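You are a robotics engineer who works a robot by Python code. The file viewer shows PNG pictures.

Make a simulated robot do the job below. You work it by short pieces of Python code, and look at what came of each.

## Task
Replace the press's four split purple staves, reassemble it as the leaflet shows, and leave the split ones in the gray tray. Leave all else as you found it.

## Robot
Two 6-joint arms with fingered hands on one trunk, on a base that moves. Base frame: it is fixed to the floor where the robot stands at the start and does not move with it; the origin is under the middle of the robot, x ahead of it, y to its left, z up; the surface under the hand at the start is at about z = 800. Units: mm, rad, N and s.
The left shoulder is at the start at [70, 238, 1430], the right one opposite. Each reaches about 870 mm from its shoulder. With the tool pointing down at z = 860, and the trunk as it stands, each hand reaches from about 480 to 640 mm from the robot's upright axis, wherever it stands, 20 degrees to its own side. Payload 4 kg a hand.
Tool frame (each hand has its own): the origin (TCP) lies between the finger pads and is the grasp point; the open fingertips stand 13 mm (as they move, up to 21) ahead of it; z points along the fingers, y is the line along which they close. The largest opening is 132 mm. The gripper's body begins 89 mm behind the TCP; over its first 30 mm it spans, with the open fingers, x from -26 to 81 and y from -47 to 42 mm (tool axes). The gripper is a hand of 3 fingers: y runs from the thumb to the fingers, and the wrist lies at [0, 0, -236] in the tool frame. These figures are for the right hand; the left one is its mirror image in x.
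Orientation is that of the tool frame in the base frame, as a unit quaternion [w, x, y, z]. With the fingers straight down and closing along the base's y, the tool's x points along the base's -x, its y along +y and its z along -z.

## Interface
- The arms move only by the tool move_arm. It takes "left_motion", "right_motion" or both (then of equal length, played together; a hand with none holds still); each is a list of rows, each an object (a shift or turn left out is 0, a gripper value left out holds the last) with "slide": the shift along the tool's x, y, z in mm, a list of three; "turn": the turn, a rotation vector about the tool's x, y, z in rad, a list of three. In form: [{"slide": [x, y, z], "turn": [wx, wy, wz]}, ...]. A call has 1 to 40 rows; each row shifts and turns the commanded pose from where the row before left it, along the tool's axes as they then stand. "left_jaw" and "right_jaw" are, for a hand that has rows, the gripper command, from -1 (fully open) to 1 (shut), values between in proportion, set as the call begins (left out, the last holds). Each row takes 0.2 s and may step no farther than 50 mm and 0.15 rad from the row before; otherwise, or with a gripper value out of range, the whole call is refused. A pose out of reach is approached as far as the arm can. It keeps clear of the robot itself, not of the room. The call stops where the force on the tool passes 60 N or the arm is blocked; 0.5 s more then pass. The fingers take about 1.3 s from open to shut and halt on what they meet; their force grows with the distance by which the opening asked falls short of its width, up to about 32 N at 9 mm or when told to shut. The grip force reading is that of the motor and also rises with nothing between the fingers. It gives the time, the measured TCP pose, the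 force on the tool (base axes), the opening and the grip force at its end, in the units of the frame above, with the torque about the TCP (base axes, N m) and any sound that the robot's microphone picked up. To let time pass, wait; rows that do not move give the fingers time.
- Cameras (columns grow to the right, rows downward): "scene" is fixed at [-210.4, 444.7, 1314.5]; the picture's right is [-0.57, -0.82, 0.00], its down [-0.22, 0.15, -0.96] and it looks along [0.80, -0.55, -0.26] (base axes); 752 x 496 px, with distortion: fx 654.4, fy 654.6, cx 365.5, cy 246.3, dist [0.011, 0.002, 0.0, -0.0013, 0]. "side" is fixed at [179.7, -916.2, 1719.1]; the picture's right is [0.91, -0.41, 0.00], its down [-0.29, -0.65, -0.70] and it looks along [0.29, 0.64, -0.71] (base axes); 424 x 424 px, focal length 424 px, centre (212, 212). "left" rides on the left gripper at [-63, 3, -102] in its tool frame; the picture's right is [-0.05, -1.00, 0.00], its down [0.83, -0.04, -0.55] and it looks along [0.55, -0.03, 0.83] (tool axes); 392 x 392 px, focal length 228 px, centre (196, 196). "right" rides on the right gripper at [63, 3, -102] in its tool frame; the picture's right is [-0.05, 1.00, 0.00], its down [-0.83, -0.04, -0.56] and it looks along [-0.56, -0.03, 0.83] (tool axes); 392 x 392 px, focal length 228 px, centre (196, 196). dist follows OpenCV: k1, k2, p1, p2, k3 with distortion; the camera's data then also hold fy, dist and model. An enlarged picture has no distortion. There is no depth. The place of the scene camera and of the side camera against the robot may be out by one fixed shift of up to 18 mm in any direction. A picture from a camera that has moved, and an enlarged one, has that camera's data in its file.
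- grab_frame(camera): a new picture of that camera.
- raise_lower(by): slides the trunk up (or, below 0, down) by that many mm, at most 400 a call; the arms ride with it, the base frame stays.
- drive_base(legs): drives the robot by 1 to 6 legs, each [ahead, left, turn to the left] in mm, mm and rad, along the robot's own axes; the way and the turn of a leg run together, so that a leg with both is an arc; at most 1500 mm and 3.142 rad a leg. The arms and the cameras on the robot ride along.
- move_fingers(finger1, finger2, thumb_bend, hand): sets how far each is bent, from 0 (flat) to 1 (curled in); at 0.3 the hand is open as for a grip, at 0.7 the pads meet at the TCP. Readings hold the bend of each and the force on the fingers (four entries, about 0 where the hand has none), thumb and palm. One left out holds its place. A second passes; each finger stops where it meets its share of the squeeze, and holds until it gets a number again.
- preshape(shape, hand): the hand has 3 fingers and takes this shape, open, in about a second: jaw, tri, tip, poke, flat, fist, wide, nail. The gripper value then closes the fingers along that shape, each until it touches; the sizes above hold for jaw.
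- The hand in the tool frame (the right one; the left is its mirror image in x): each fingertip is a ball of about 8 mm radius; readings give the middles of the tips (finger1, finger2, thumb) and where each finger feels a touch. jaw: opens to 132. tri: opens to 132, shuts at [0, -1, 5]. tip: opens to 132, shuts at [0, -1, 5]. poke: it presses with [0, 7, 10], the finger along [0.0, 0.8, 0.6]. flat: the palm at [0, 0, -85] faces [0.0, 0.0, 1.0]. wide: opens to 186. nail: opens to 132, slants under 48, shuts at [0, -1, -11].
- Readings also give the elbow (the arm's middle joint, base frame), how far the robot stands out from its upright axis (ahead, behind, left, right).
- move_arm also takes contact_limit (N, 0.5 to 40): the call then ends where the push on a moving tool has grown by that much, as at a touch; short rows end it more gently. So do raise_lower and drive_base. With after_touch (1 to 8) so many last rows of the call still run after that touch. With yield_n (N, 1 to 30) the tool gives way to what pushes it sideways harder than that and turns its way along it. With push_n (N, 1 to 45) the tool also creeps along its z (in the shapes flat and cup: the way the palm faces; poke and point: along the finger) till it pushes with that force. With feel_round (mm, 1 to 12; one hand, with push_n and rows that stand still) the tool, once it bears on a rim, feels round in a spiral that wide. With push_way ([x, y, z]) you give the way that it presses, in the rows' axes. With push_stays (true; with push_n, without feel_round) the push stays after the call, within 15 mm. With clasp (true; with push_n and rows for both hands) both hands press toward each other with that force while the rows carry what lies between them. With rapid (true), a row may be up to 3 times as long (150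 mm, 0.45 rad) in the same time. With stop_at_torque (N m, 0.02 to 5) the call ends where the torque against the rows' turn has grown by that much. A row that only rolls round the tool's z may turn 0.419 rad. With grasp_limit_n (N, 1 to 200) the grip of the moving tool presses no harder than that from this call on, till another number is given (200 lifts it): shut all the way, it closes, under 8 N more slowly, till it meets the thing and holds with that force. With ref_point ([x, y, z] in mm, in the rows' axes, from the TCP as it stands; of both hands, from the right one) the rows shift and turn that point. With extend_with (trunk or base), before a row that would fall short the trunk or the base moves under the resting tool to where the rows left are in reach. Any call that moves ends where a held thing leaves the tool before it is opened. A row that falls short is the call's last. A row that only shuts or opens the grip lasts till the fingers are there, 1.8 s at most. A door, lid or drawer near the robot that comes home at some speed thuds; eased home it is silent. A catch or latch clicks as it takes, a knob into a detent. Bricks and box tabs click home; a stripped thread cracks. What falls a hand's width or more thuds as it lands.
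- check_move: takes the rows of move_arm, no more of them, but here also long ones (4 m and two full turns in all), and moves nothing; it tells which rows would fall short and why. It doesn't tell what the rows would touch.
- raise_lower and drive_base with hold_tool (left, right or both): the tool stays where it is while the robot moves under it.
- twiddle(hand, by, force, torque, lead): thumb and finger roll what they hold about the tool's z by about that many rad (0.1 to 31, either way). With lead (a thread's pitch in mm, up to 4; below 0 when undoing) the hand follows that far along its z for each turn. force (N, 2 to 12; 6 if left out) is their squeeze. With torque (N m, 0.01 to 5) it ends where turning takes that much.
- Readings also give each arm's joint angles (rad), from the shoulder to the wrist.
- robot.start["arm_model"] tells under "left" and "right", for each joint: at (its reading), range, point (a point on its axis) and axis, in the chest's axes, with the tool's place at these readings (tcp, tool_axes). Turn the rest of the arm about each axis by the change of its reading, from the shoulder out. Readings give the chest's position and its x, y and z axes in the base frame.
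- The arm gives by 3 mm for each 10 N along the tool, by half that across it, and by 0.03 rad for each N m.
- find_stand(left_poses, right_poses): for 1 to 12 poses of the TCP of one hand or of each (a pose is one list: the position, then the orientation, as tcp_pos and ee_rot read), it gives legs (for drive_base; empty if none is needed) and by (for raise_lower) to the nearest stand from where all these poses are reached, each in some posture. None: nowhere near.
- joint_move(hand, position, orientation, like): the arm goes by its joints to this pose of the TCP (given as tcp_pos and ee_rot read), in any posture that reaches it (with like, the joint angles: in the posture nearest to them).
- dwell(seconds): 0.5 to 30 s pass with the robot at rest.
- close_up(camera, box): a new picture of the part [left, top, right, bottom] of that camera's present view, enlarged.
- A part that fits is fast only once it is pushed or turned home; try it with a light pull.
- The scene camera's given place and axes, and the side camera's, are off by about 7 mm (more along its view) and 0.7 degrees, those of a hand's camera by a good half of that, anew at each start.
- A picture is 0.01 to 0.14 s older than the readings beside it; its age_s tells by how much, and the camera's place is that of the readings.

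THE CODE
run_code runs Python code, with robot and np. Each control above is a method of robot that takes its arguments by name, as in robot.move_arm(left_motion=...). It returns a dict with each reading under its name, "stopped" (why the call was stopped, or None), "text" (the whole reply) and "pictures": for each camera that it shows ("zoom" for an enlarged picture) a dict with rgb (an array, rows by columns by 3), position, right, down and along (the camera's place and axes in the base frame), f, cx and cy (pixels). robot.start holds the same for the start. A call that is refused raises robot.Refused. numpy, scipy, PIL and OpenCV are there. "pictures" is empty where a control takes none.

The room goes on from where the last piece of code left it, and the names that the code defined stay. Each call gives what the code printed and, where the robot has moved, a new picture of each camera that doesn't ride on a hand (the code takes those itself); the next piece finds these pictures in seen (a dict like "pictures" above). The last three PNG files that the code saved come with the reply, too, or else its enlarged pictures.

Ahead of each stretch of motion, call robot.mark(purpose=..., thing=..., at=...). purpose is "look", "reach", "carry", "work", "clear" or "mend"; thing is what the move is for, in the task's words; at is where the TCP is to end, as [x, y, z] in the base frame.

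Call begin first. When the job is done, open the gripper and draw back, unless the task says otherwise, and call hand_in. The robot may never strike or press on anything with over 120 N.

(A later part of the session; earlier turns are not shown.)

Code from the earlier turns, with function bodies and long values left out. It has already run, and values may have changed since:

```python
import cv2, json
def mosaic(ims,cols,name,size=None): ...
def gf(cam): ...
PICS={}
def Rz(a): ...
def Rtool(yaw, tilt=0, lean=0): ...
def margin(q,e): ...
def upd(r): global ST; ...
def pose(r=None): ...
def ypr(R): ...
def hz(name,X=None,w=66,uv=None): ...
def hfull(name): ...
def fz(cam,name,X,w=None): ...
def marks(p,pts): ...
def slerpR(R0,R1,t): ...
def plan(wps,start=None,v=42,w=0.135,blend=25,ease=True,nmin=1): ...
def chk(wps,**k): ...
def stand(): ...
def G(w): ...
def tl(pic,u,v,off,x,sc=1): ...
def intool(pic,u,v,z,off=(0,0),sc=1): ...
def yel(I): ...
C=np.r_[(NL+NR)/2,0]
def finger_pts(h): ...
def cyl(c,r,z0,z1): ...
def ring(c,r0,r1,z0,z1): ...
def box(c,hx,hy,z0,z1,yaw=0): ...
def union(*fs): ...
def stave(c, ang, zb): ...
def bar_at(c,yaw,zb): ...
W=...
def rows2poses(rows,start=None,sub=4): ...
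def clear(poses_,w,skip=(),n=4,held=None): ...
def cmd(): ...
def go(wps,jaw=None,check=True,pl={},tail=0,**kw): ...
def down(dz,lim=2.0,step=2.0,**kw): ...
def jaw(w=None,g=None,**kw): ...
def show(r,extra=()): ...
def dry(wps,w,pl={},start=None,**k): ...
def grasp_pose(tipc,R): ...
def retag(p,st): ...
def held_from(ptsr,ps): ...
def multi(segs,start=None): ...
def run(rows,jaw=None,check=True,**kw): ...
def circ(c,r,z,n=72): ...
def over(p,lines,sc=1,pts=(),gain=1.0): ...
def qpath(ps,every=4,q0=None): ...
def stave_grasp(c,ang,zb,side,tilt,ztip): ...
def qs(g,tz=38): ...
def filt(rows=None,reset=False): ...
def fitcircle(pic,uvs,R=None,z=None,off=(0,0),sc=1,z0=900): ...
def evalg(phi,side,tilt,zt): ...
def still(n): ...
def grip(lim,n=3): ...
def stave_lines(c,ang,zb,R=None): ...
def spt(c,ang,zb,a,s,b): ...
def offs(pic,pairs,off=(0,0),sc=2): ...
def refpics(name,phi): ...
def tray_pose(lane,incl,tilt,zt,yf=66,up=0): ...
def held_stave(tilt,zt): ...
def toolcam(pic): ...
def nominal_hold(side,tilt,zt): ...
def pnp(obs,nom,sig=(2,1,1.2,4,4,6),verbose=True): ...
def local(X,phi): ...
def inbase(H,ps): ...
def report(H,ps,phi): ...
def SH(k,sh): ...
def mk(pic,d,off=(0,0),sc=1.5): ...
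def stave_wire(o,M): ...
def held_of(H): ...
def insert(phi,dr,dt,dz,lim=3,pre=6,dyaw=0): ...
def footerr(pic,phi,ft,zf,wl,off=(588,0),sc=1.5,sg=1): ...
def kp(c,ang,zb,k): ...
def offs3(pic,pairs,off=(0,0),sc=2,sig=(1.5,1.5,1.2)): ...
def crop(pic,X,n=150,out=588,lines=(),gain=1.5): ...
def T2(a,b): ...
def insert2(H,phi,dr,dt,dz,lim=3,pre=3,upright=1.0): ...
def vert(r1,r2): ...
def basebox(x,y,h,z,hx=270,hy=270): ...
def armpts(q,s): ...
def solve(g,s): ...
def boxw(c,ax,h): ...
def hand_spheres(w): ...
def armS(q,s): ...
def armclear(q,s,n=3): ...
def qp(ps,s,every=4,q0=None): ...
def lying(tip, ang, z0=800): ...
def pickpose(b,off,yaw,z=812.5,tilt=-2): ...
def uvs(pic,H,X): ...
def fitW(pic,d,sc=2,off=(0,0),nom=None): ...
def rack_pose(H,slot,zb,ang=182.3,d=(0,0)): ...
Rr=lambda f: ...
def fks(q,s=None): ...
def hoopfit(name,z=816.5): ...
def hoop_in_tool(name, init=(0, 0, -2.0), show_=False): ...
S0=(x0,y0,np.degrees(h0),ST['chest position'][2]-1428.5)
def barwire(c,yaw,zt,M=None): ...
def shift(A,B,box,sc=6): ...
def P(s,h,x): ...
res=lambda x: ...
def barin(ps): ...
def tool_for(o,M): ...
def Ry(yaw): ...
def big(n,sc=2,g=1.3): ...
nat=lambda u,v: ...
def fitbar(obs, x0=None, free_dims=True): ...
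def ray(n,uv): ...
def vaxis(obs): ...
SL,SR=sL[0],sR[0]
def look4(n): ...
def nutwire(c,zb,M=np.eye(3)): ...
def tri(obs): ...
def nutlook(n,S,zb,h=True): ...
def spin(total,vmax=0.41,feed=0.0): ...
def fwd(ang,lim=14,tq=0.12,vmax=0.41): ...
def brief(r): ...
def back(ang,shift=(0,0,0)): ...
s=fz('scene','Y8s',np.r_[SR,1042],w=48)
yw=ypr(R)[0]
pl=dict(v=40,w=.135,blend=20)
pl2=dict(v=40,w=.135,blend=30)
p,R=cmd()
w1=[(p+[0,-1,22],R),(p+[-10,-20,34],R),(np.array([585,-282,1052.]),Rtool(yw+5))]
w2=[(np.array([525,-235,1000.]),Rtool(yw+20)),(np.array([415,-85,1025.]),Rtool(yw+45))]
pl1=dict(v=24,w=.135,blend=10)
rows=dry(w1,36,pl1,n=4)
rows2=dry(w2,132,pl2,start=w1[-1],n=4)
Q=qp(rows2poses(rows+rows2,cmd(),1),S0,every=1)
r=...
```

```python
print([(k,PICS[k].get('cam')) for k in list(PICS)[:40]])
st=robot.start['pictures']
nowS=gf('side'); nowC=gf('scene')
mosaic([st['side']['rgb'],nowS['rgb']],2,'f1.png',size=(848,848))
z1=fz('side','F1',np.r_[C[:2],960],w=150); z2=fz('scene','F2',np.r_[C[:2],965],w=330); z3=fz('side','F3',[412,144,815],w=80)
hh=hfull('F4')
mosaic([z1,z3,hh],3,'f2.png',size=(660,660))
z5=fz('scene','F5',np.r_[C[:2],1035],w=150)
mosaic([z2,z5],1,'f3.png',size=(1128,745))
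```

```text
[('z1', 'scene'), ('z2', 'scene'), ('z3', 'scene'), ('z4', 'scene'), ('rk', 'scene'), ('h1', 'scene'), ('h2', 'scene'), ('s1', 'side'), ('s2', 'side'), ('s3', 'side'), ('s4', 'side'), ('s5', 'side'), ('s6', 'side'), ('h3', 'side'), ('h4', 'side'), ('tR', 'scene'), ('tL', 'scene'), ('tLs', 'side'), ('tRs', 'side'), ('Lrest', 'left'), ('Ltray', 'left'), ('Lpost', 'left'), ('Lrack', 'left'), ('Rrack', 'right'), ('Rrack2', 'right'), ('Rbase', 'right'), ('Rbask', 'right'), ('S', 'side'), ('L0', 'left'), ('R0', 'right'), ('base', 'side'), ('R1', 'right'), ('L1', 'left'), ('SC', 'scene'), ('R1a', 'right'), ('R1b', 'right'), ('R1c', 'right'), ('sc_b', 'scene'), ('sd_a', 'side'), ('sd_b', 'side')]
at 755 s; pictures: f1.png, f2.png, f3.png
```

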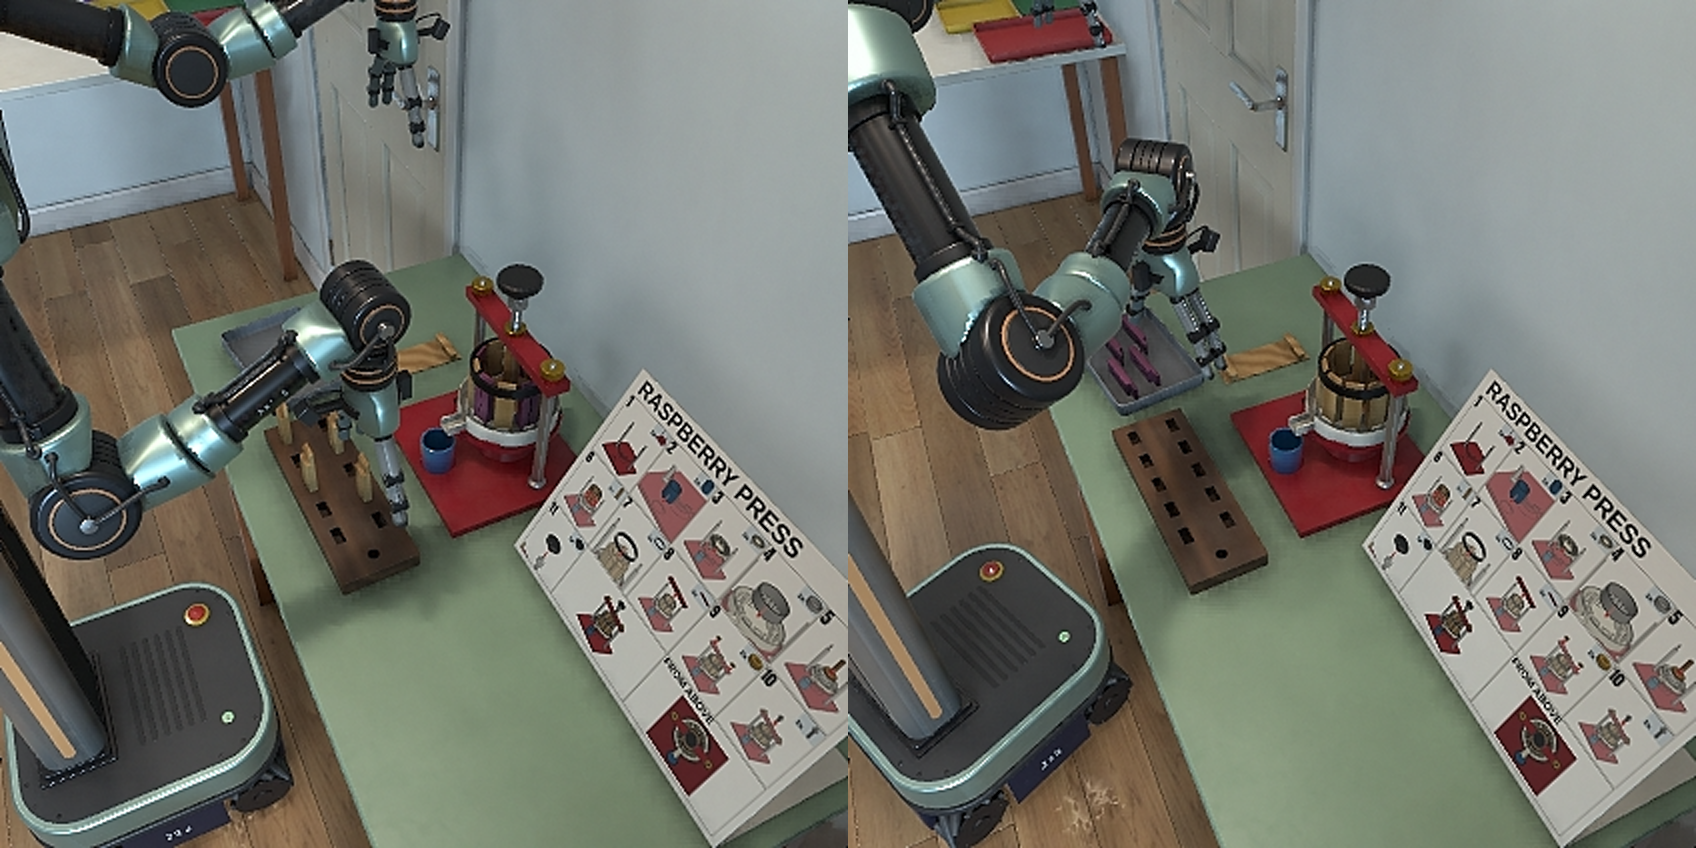

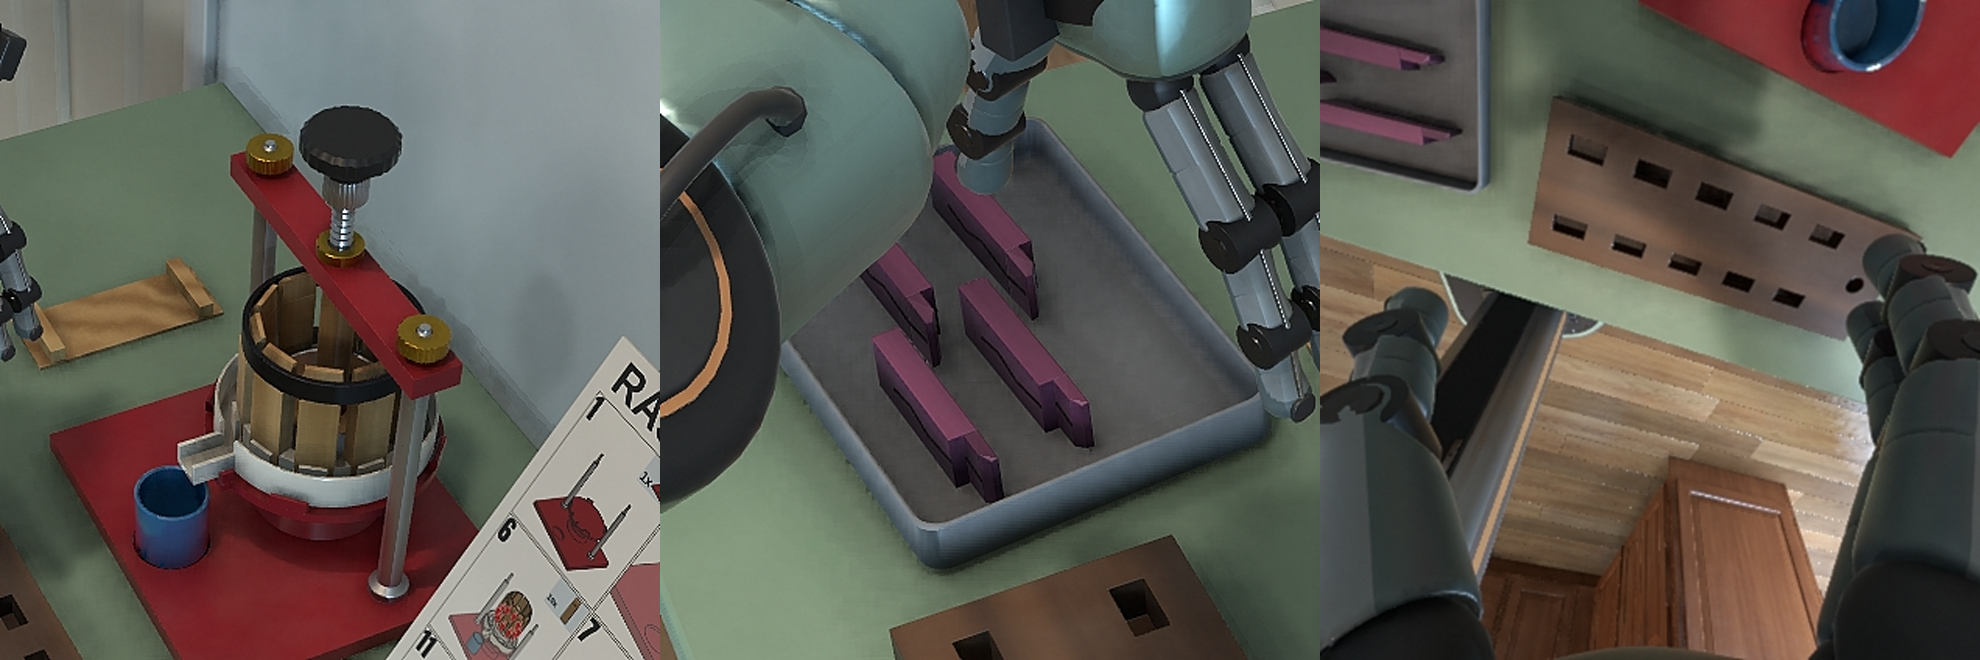

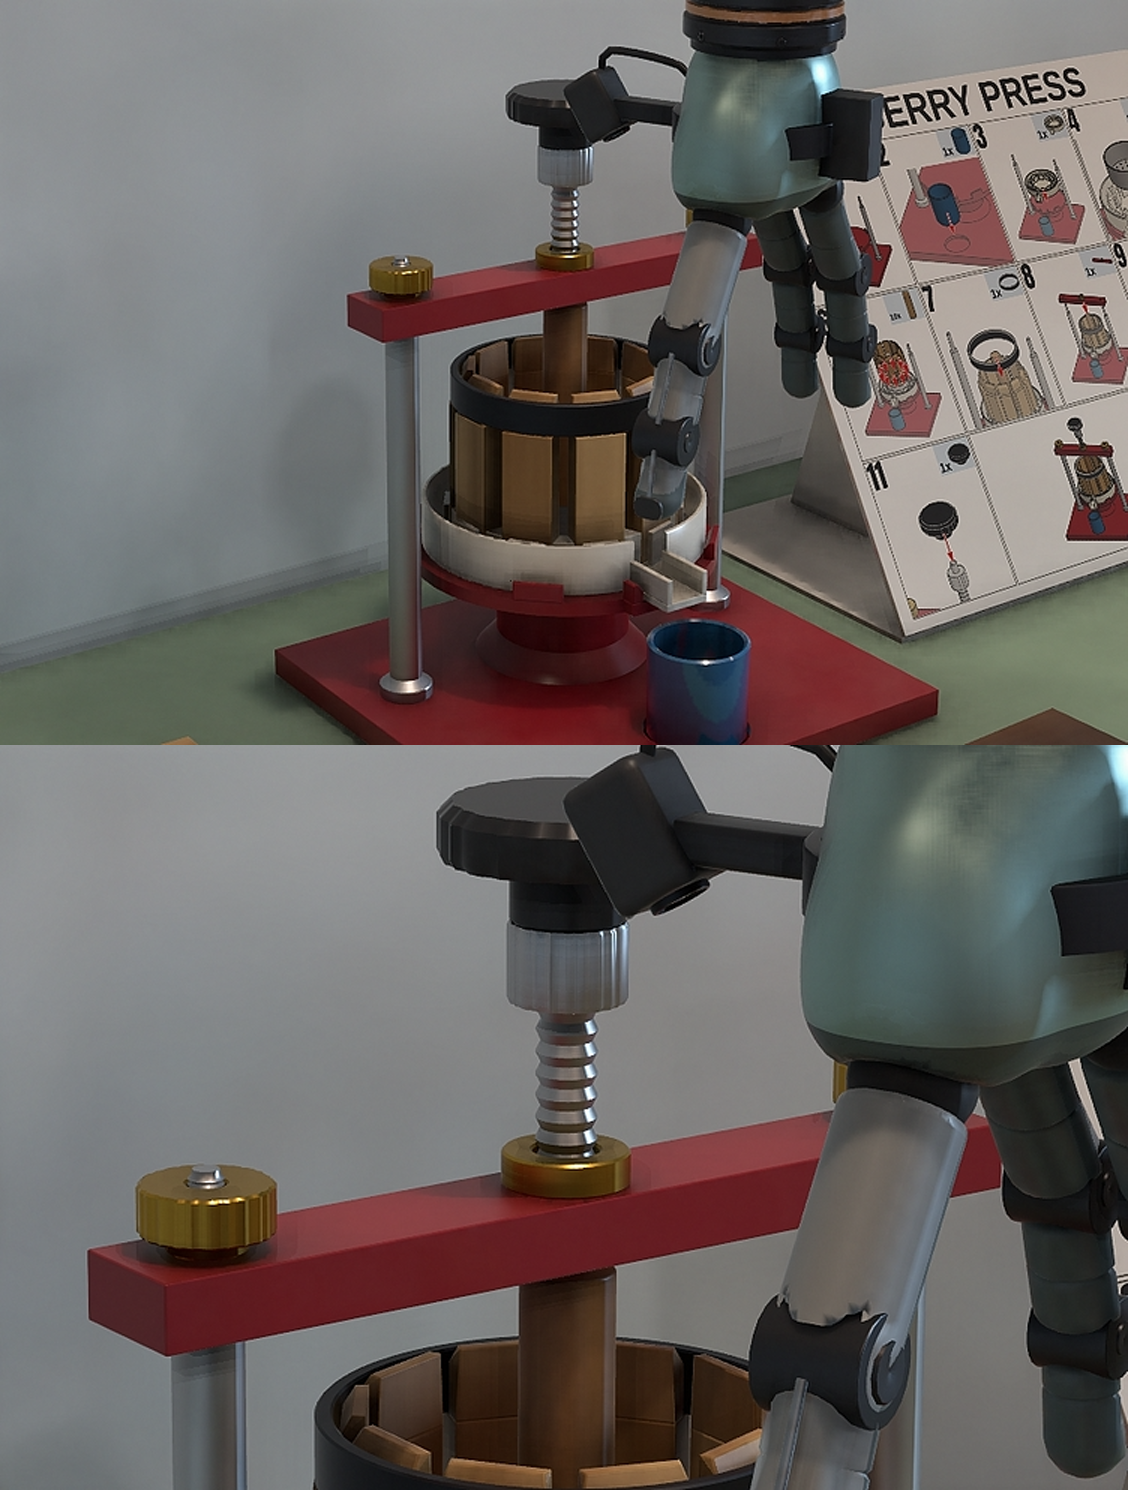

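```python
def retake(n):
    p=PICS[n]; b=st[p['cam']]; s=p['f']/b['f']; H,Wd=p['rgb'].shape[:2]
    l=b['cx']-p['cx']/s; t=b['cy']-p['cy']/s
    box=[float(l),float(t),float(l+Wd/s),float(t+H/s)]
    box=[int(round(v)) for v in box]
    r=robot.close_up(camera=p['cam'],box=box); z=r['pictures']['zoom']; print(n,box,round(s,2),np.round([p['f'],z['f'],p['cx'],z['cx'],p['cy'],z['cy']],1), np.round(np.array(p['along'])-z['along'],4))
    return z
for n in ['z1','z2','z3','z4','h1','h2','s1','s2','s3','s4','s5','s6','h3','h4','tR','tL','tLs','tRs']:
    p=PICS[n]; print(n,p['rgb'].shape,round(p['f']),np.round([p['cx'],p['cy']]),np.round(p['along'],3))
mosaic([PICS[n] for n in ['z1','z2','z3','z4','h1','h2','s1','s2','s3','s4','s5','s6','h3','h4','tR','tL','tLs','tRs']],6,'f1.png',size=(300,260))
```

```text
z1 (497, 752, 3) 3936 [244. 340.] [ 0.8  -0.55 -0.26]
z2 (497, 752, 3) 3936 [214. -92.] [ 0.8  -0.55 -0.26]
z3 (497, 752, 3) 3936 [ 214. -441.] [ 0.8  -0.55 -0.26]
z4 (497, 752, 3) 3941 [ 754. -790.] [ 0.8  -0.55 -0.26]
h1 (497, 752, 3) 1860 [-162.  274.] [ 0.8  -0.55 -0.26]
h2 (497, 752, 3) 1811 [1011.  514.] [ 0.8  -0.55 -0.26]
s1 (424, 424, 3) 2565 [-61. 527.] [ 0.29  0.64 -0.71]
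s2 (424, 424, 3) 2565 [-18. 285.] [ 0.29  0.64 -0.71]
s3 (424, 424, 3) 2565 [103.  73.] [ 0.29  0.64 -0.71]
s4 (424, 424, 3) 1796 [369.  51.] [ 0.29  0.64 -0.71]
s5 (424, 424, 3) 2565 [678. 376.] [ 0.29  0.64 -0.71]
s6 (424, 424, 3) 2565 [224. 406.] [ 0.29  0.64 -0.71]
h3 (424, 424, 3) 2394 [ 266. 1170.] [ 0.29  0.64 -0.71]
h4 (424, 424, 3) 1710 [260. 190.] [ 0.29  0.64 -0.71]
tR (497, 752, 3) 3905 [-725.  -15.] [ 0.8  -0.55 -0.26]
tL (497, 752, 3) 3292 [1557.  504.] [ 0.8  -0.55 -0.26]
tLs (424, 424, 3) 2529 [ 281. 1147.] [ 0.29  0.64 -0.71]
tRs (424, 424, 3) 2529 [340.  72.] [ 0.29  0.64 -0.71]
at 755 s; pictures: f1.png
```

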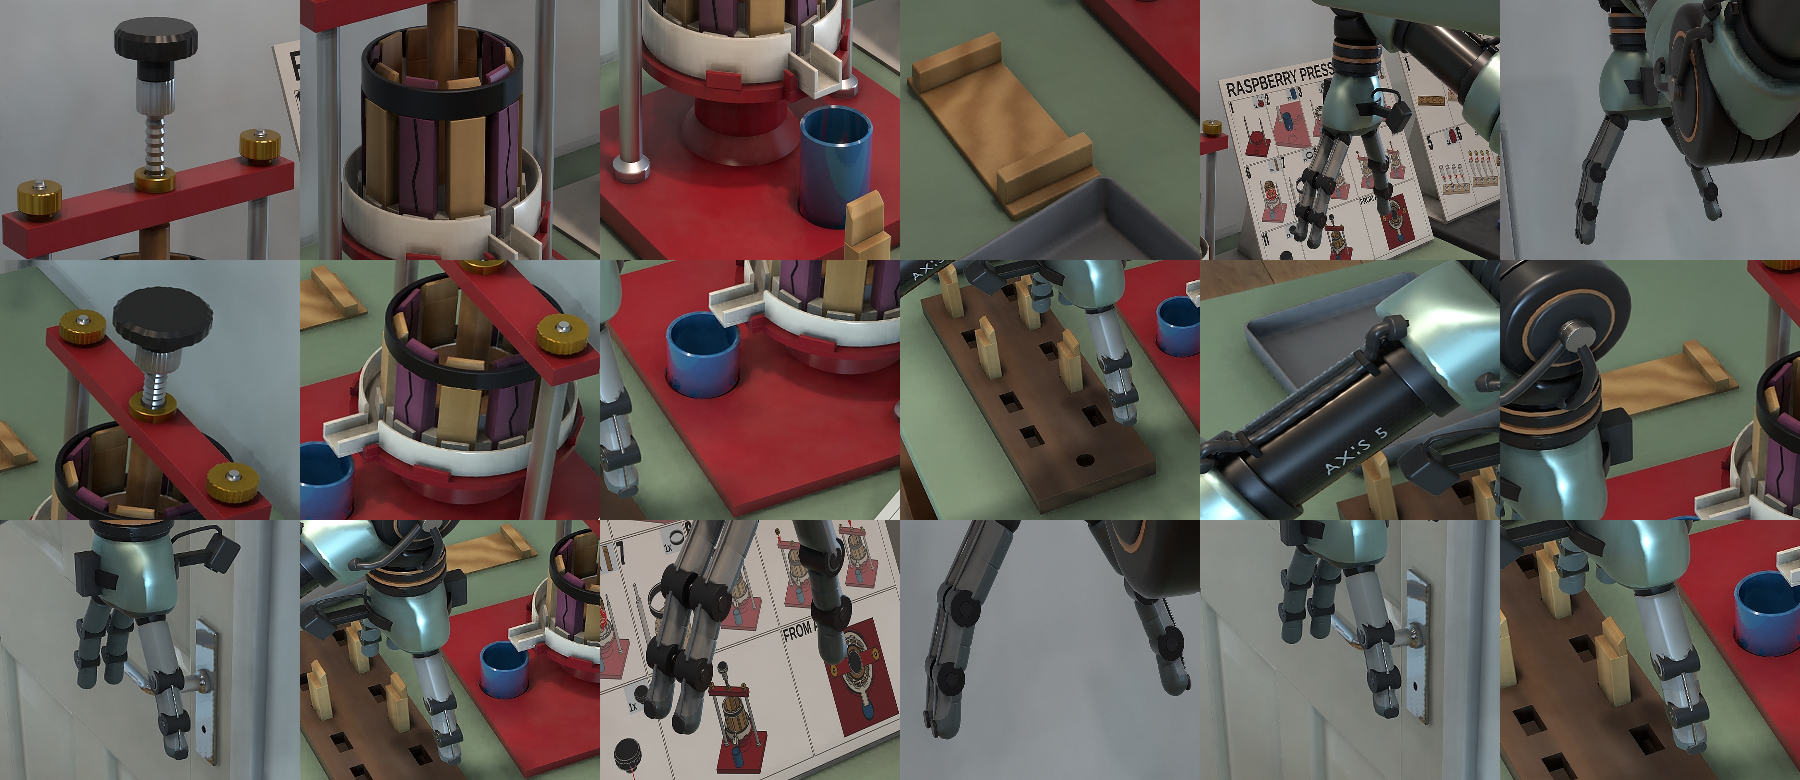

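```python
def aligned(n):
    p=PICS[n]; z=retake(n); k=p['f']/z['f']
    A=np.array([[k,0,p['cx']-k*z['cx']],[0,k,p['cy']-k*z['cy']]]); H,Wd=p['rgb'].shape[:2]
    return p['rgb'],cv2.warpAffine(z['rgb'],A,(Wd,H),flags=cv2.INTER_CUBIC)
out=[]
for n in ('z1','z2'):
    a,b=aligned(n); out+=[a,b]
mosaic(out,2,'f1.png')
out=[]
for n in ('s1','s2'):
    a,b=aligned(n); d=np.clip(np.abs(a.astype(int)-b.astype(int))*3,0,255).astype(np.uint8); out+=[a,b,d]
mosaic(out,3,'f2.png',size=(600,600))
```

```text
z1 [325, 190, 450, 272] 6.01 [3936.1 3936.1  243.7  243.7  340.4  340.4] [0. 0. 0.]
z2 [330, 262, 455, 344] 6.01 [3936.1 3936.1  213.5  213.5  -92.4  -92.4] [0. 0. 0.]
s1 [222, 125, 292, 195] 6.06 [2565.  2565.   -60.6  -60.6  527.   527. ] [0. 0. 0.]
s2 [215, 165, 285, 235] 6.06 [2565.  2565.   -18.2  -18.2  284.7  284.7] [0. 0. 0.]
at 755 s; pictures: f1.png, f2.png
```

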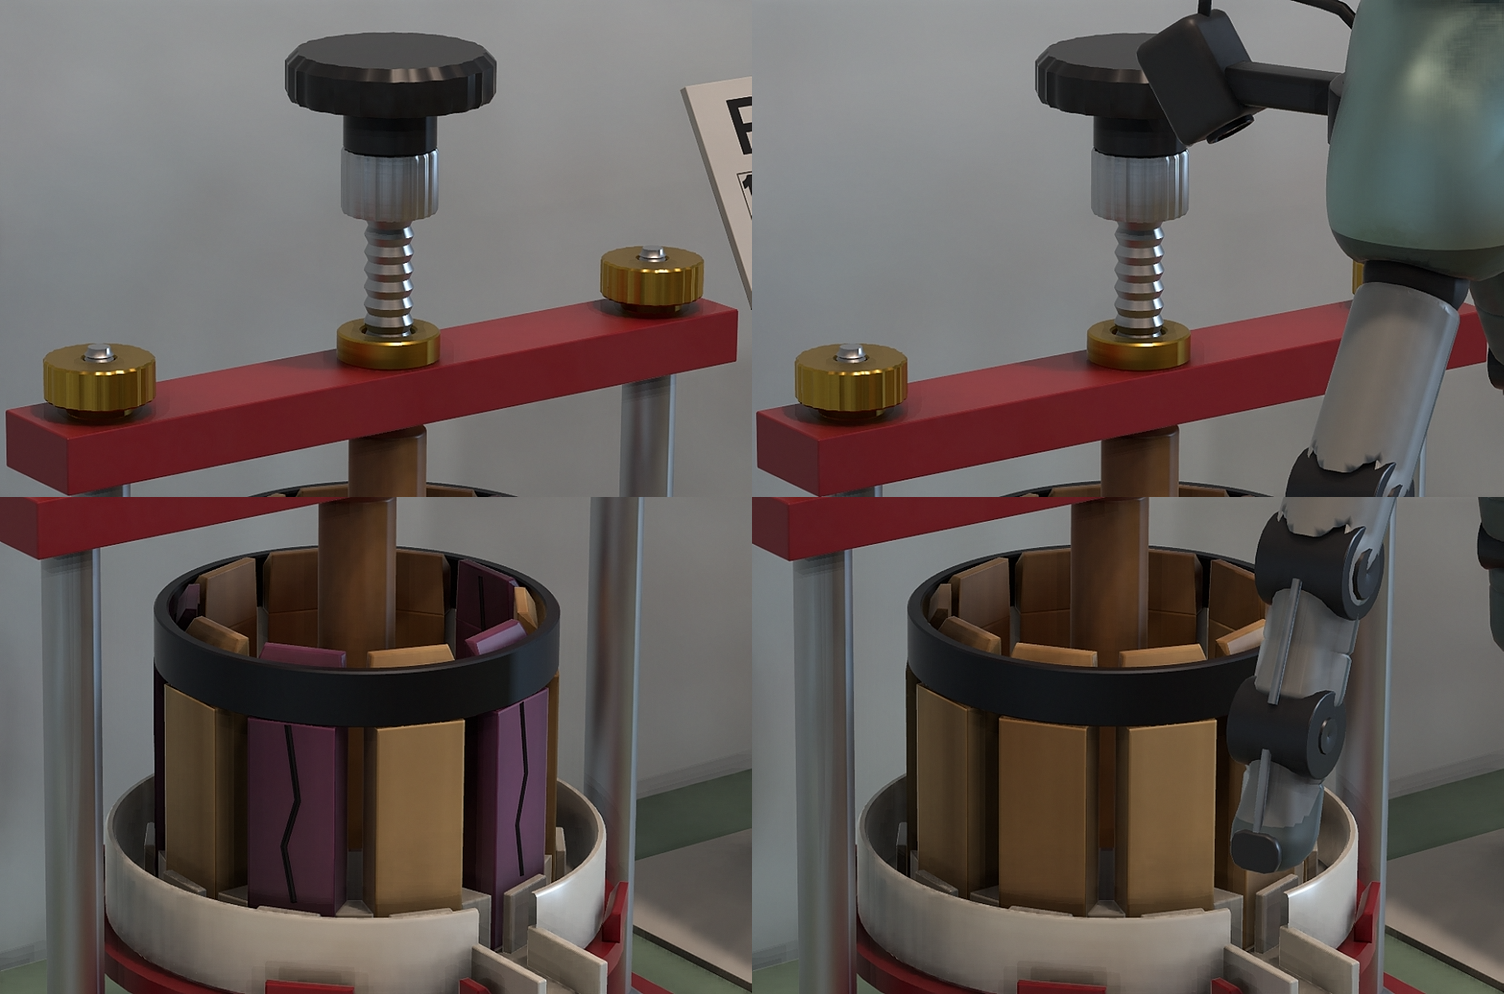

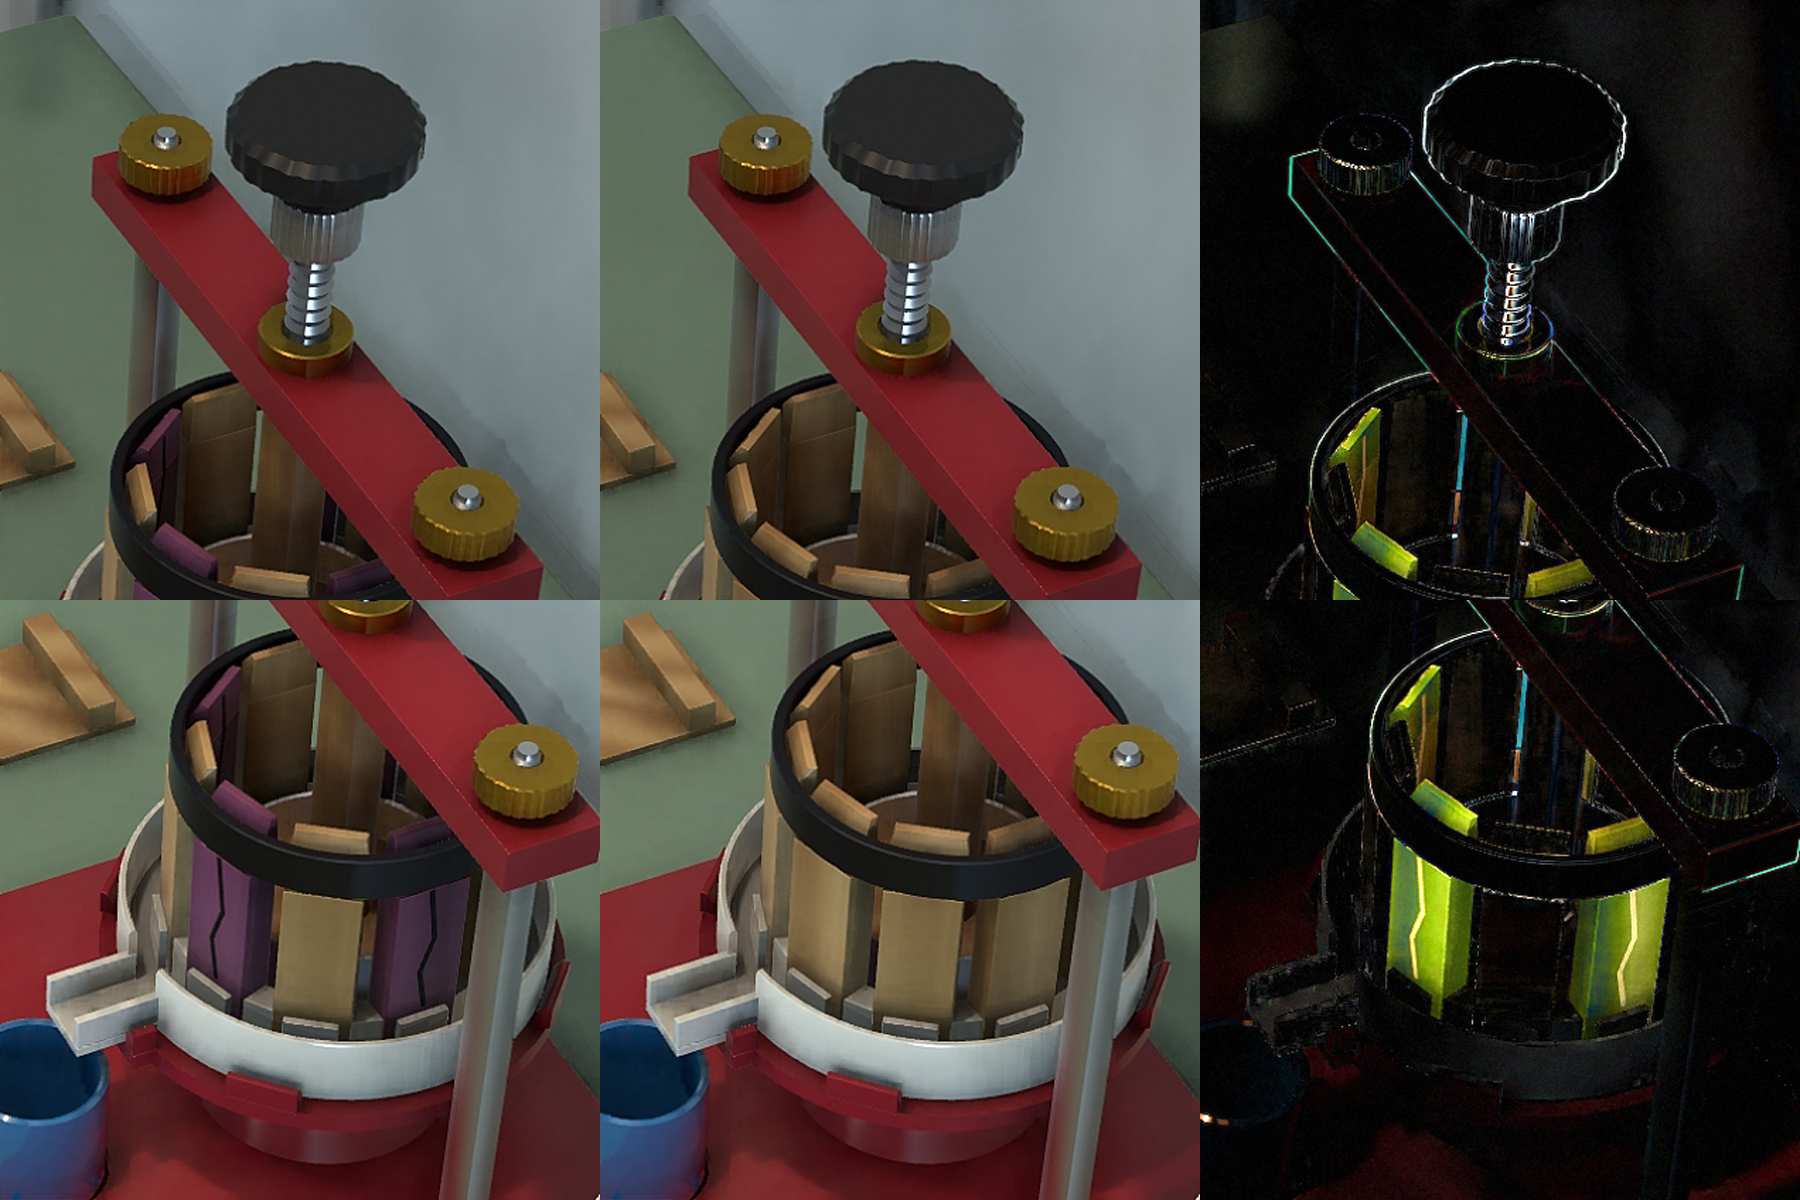

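Request:
hand_in()

```text
Handed in.
```

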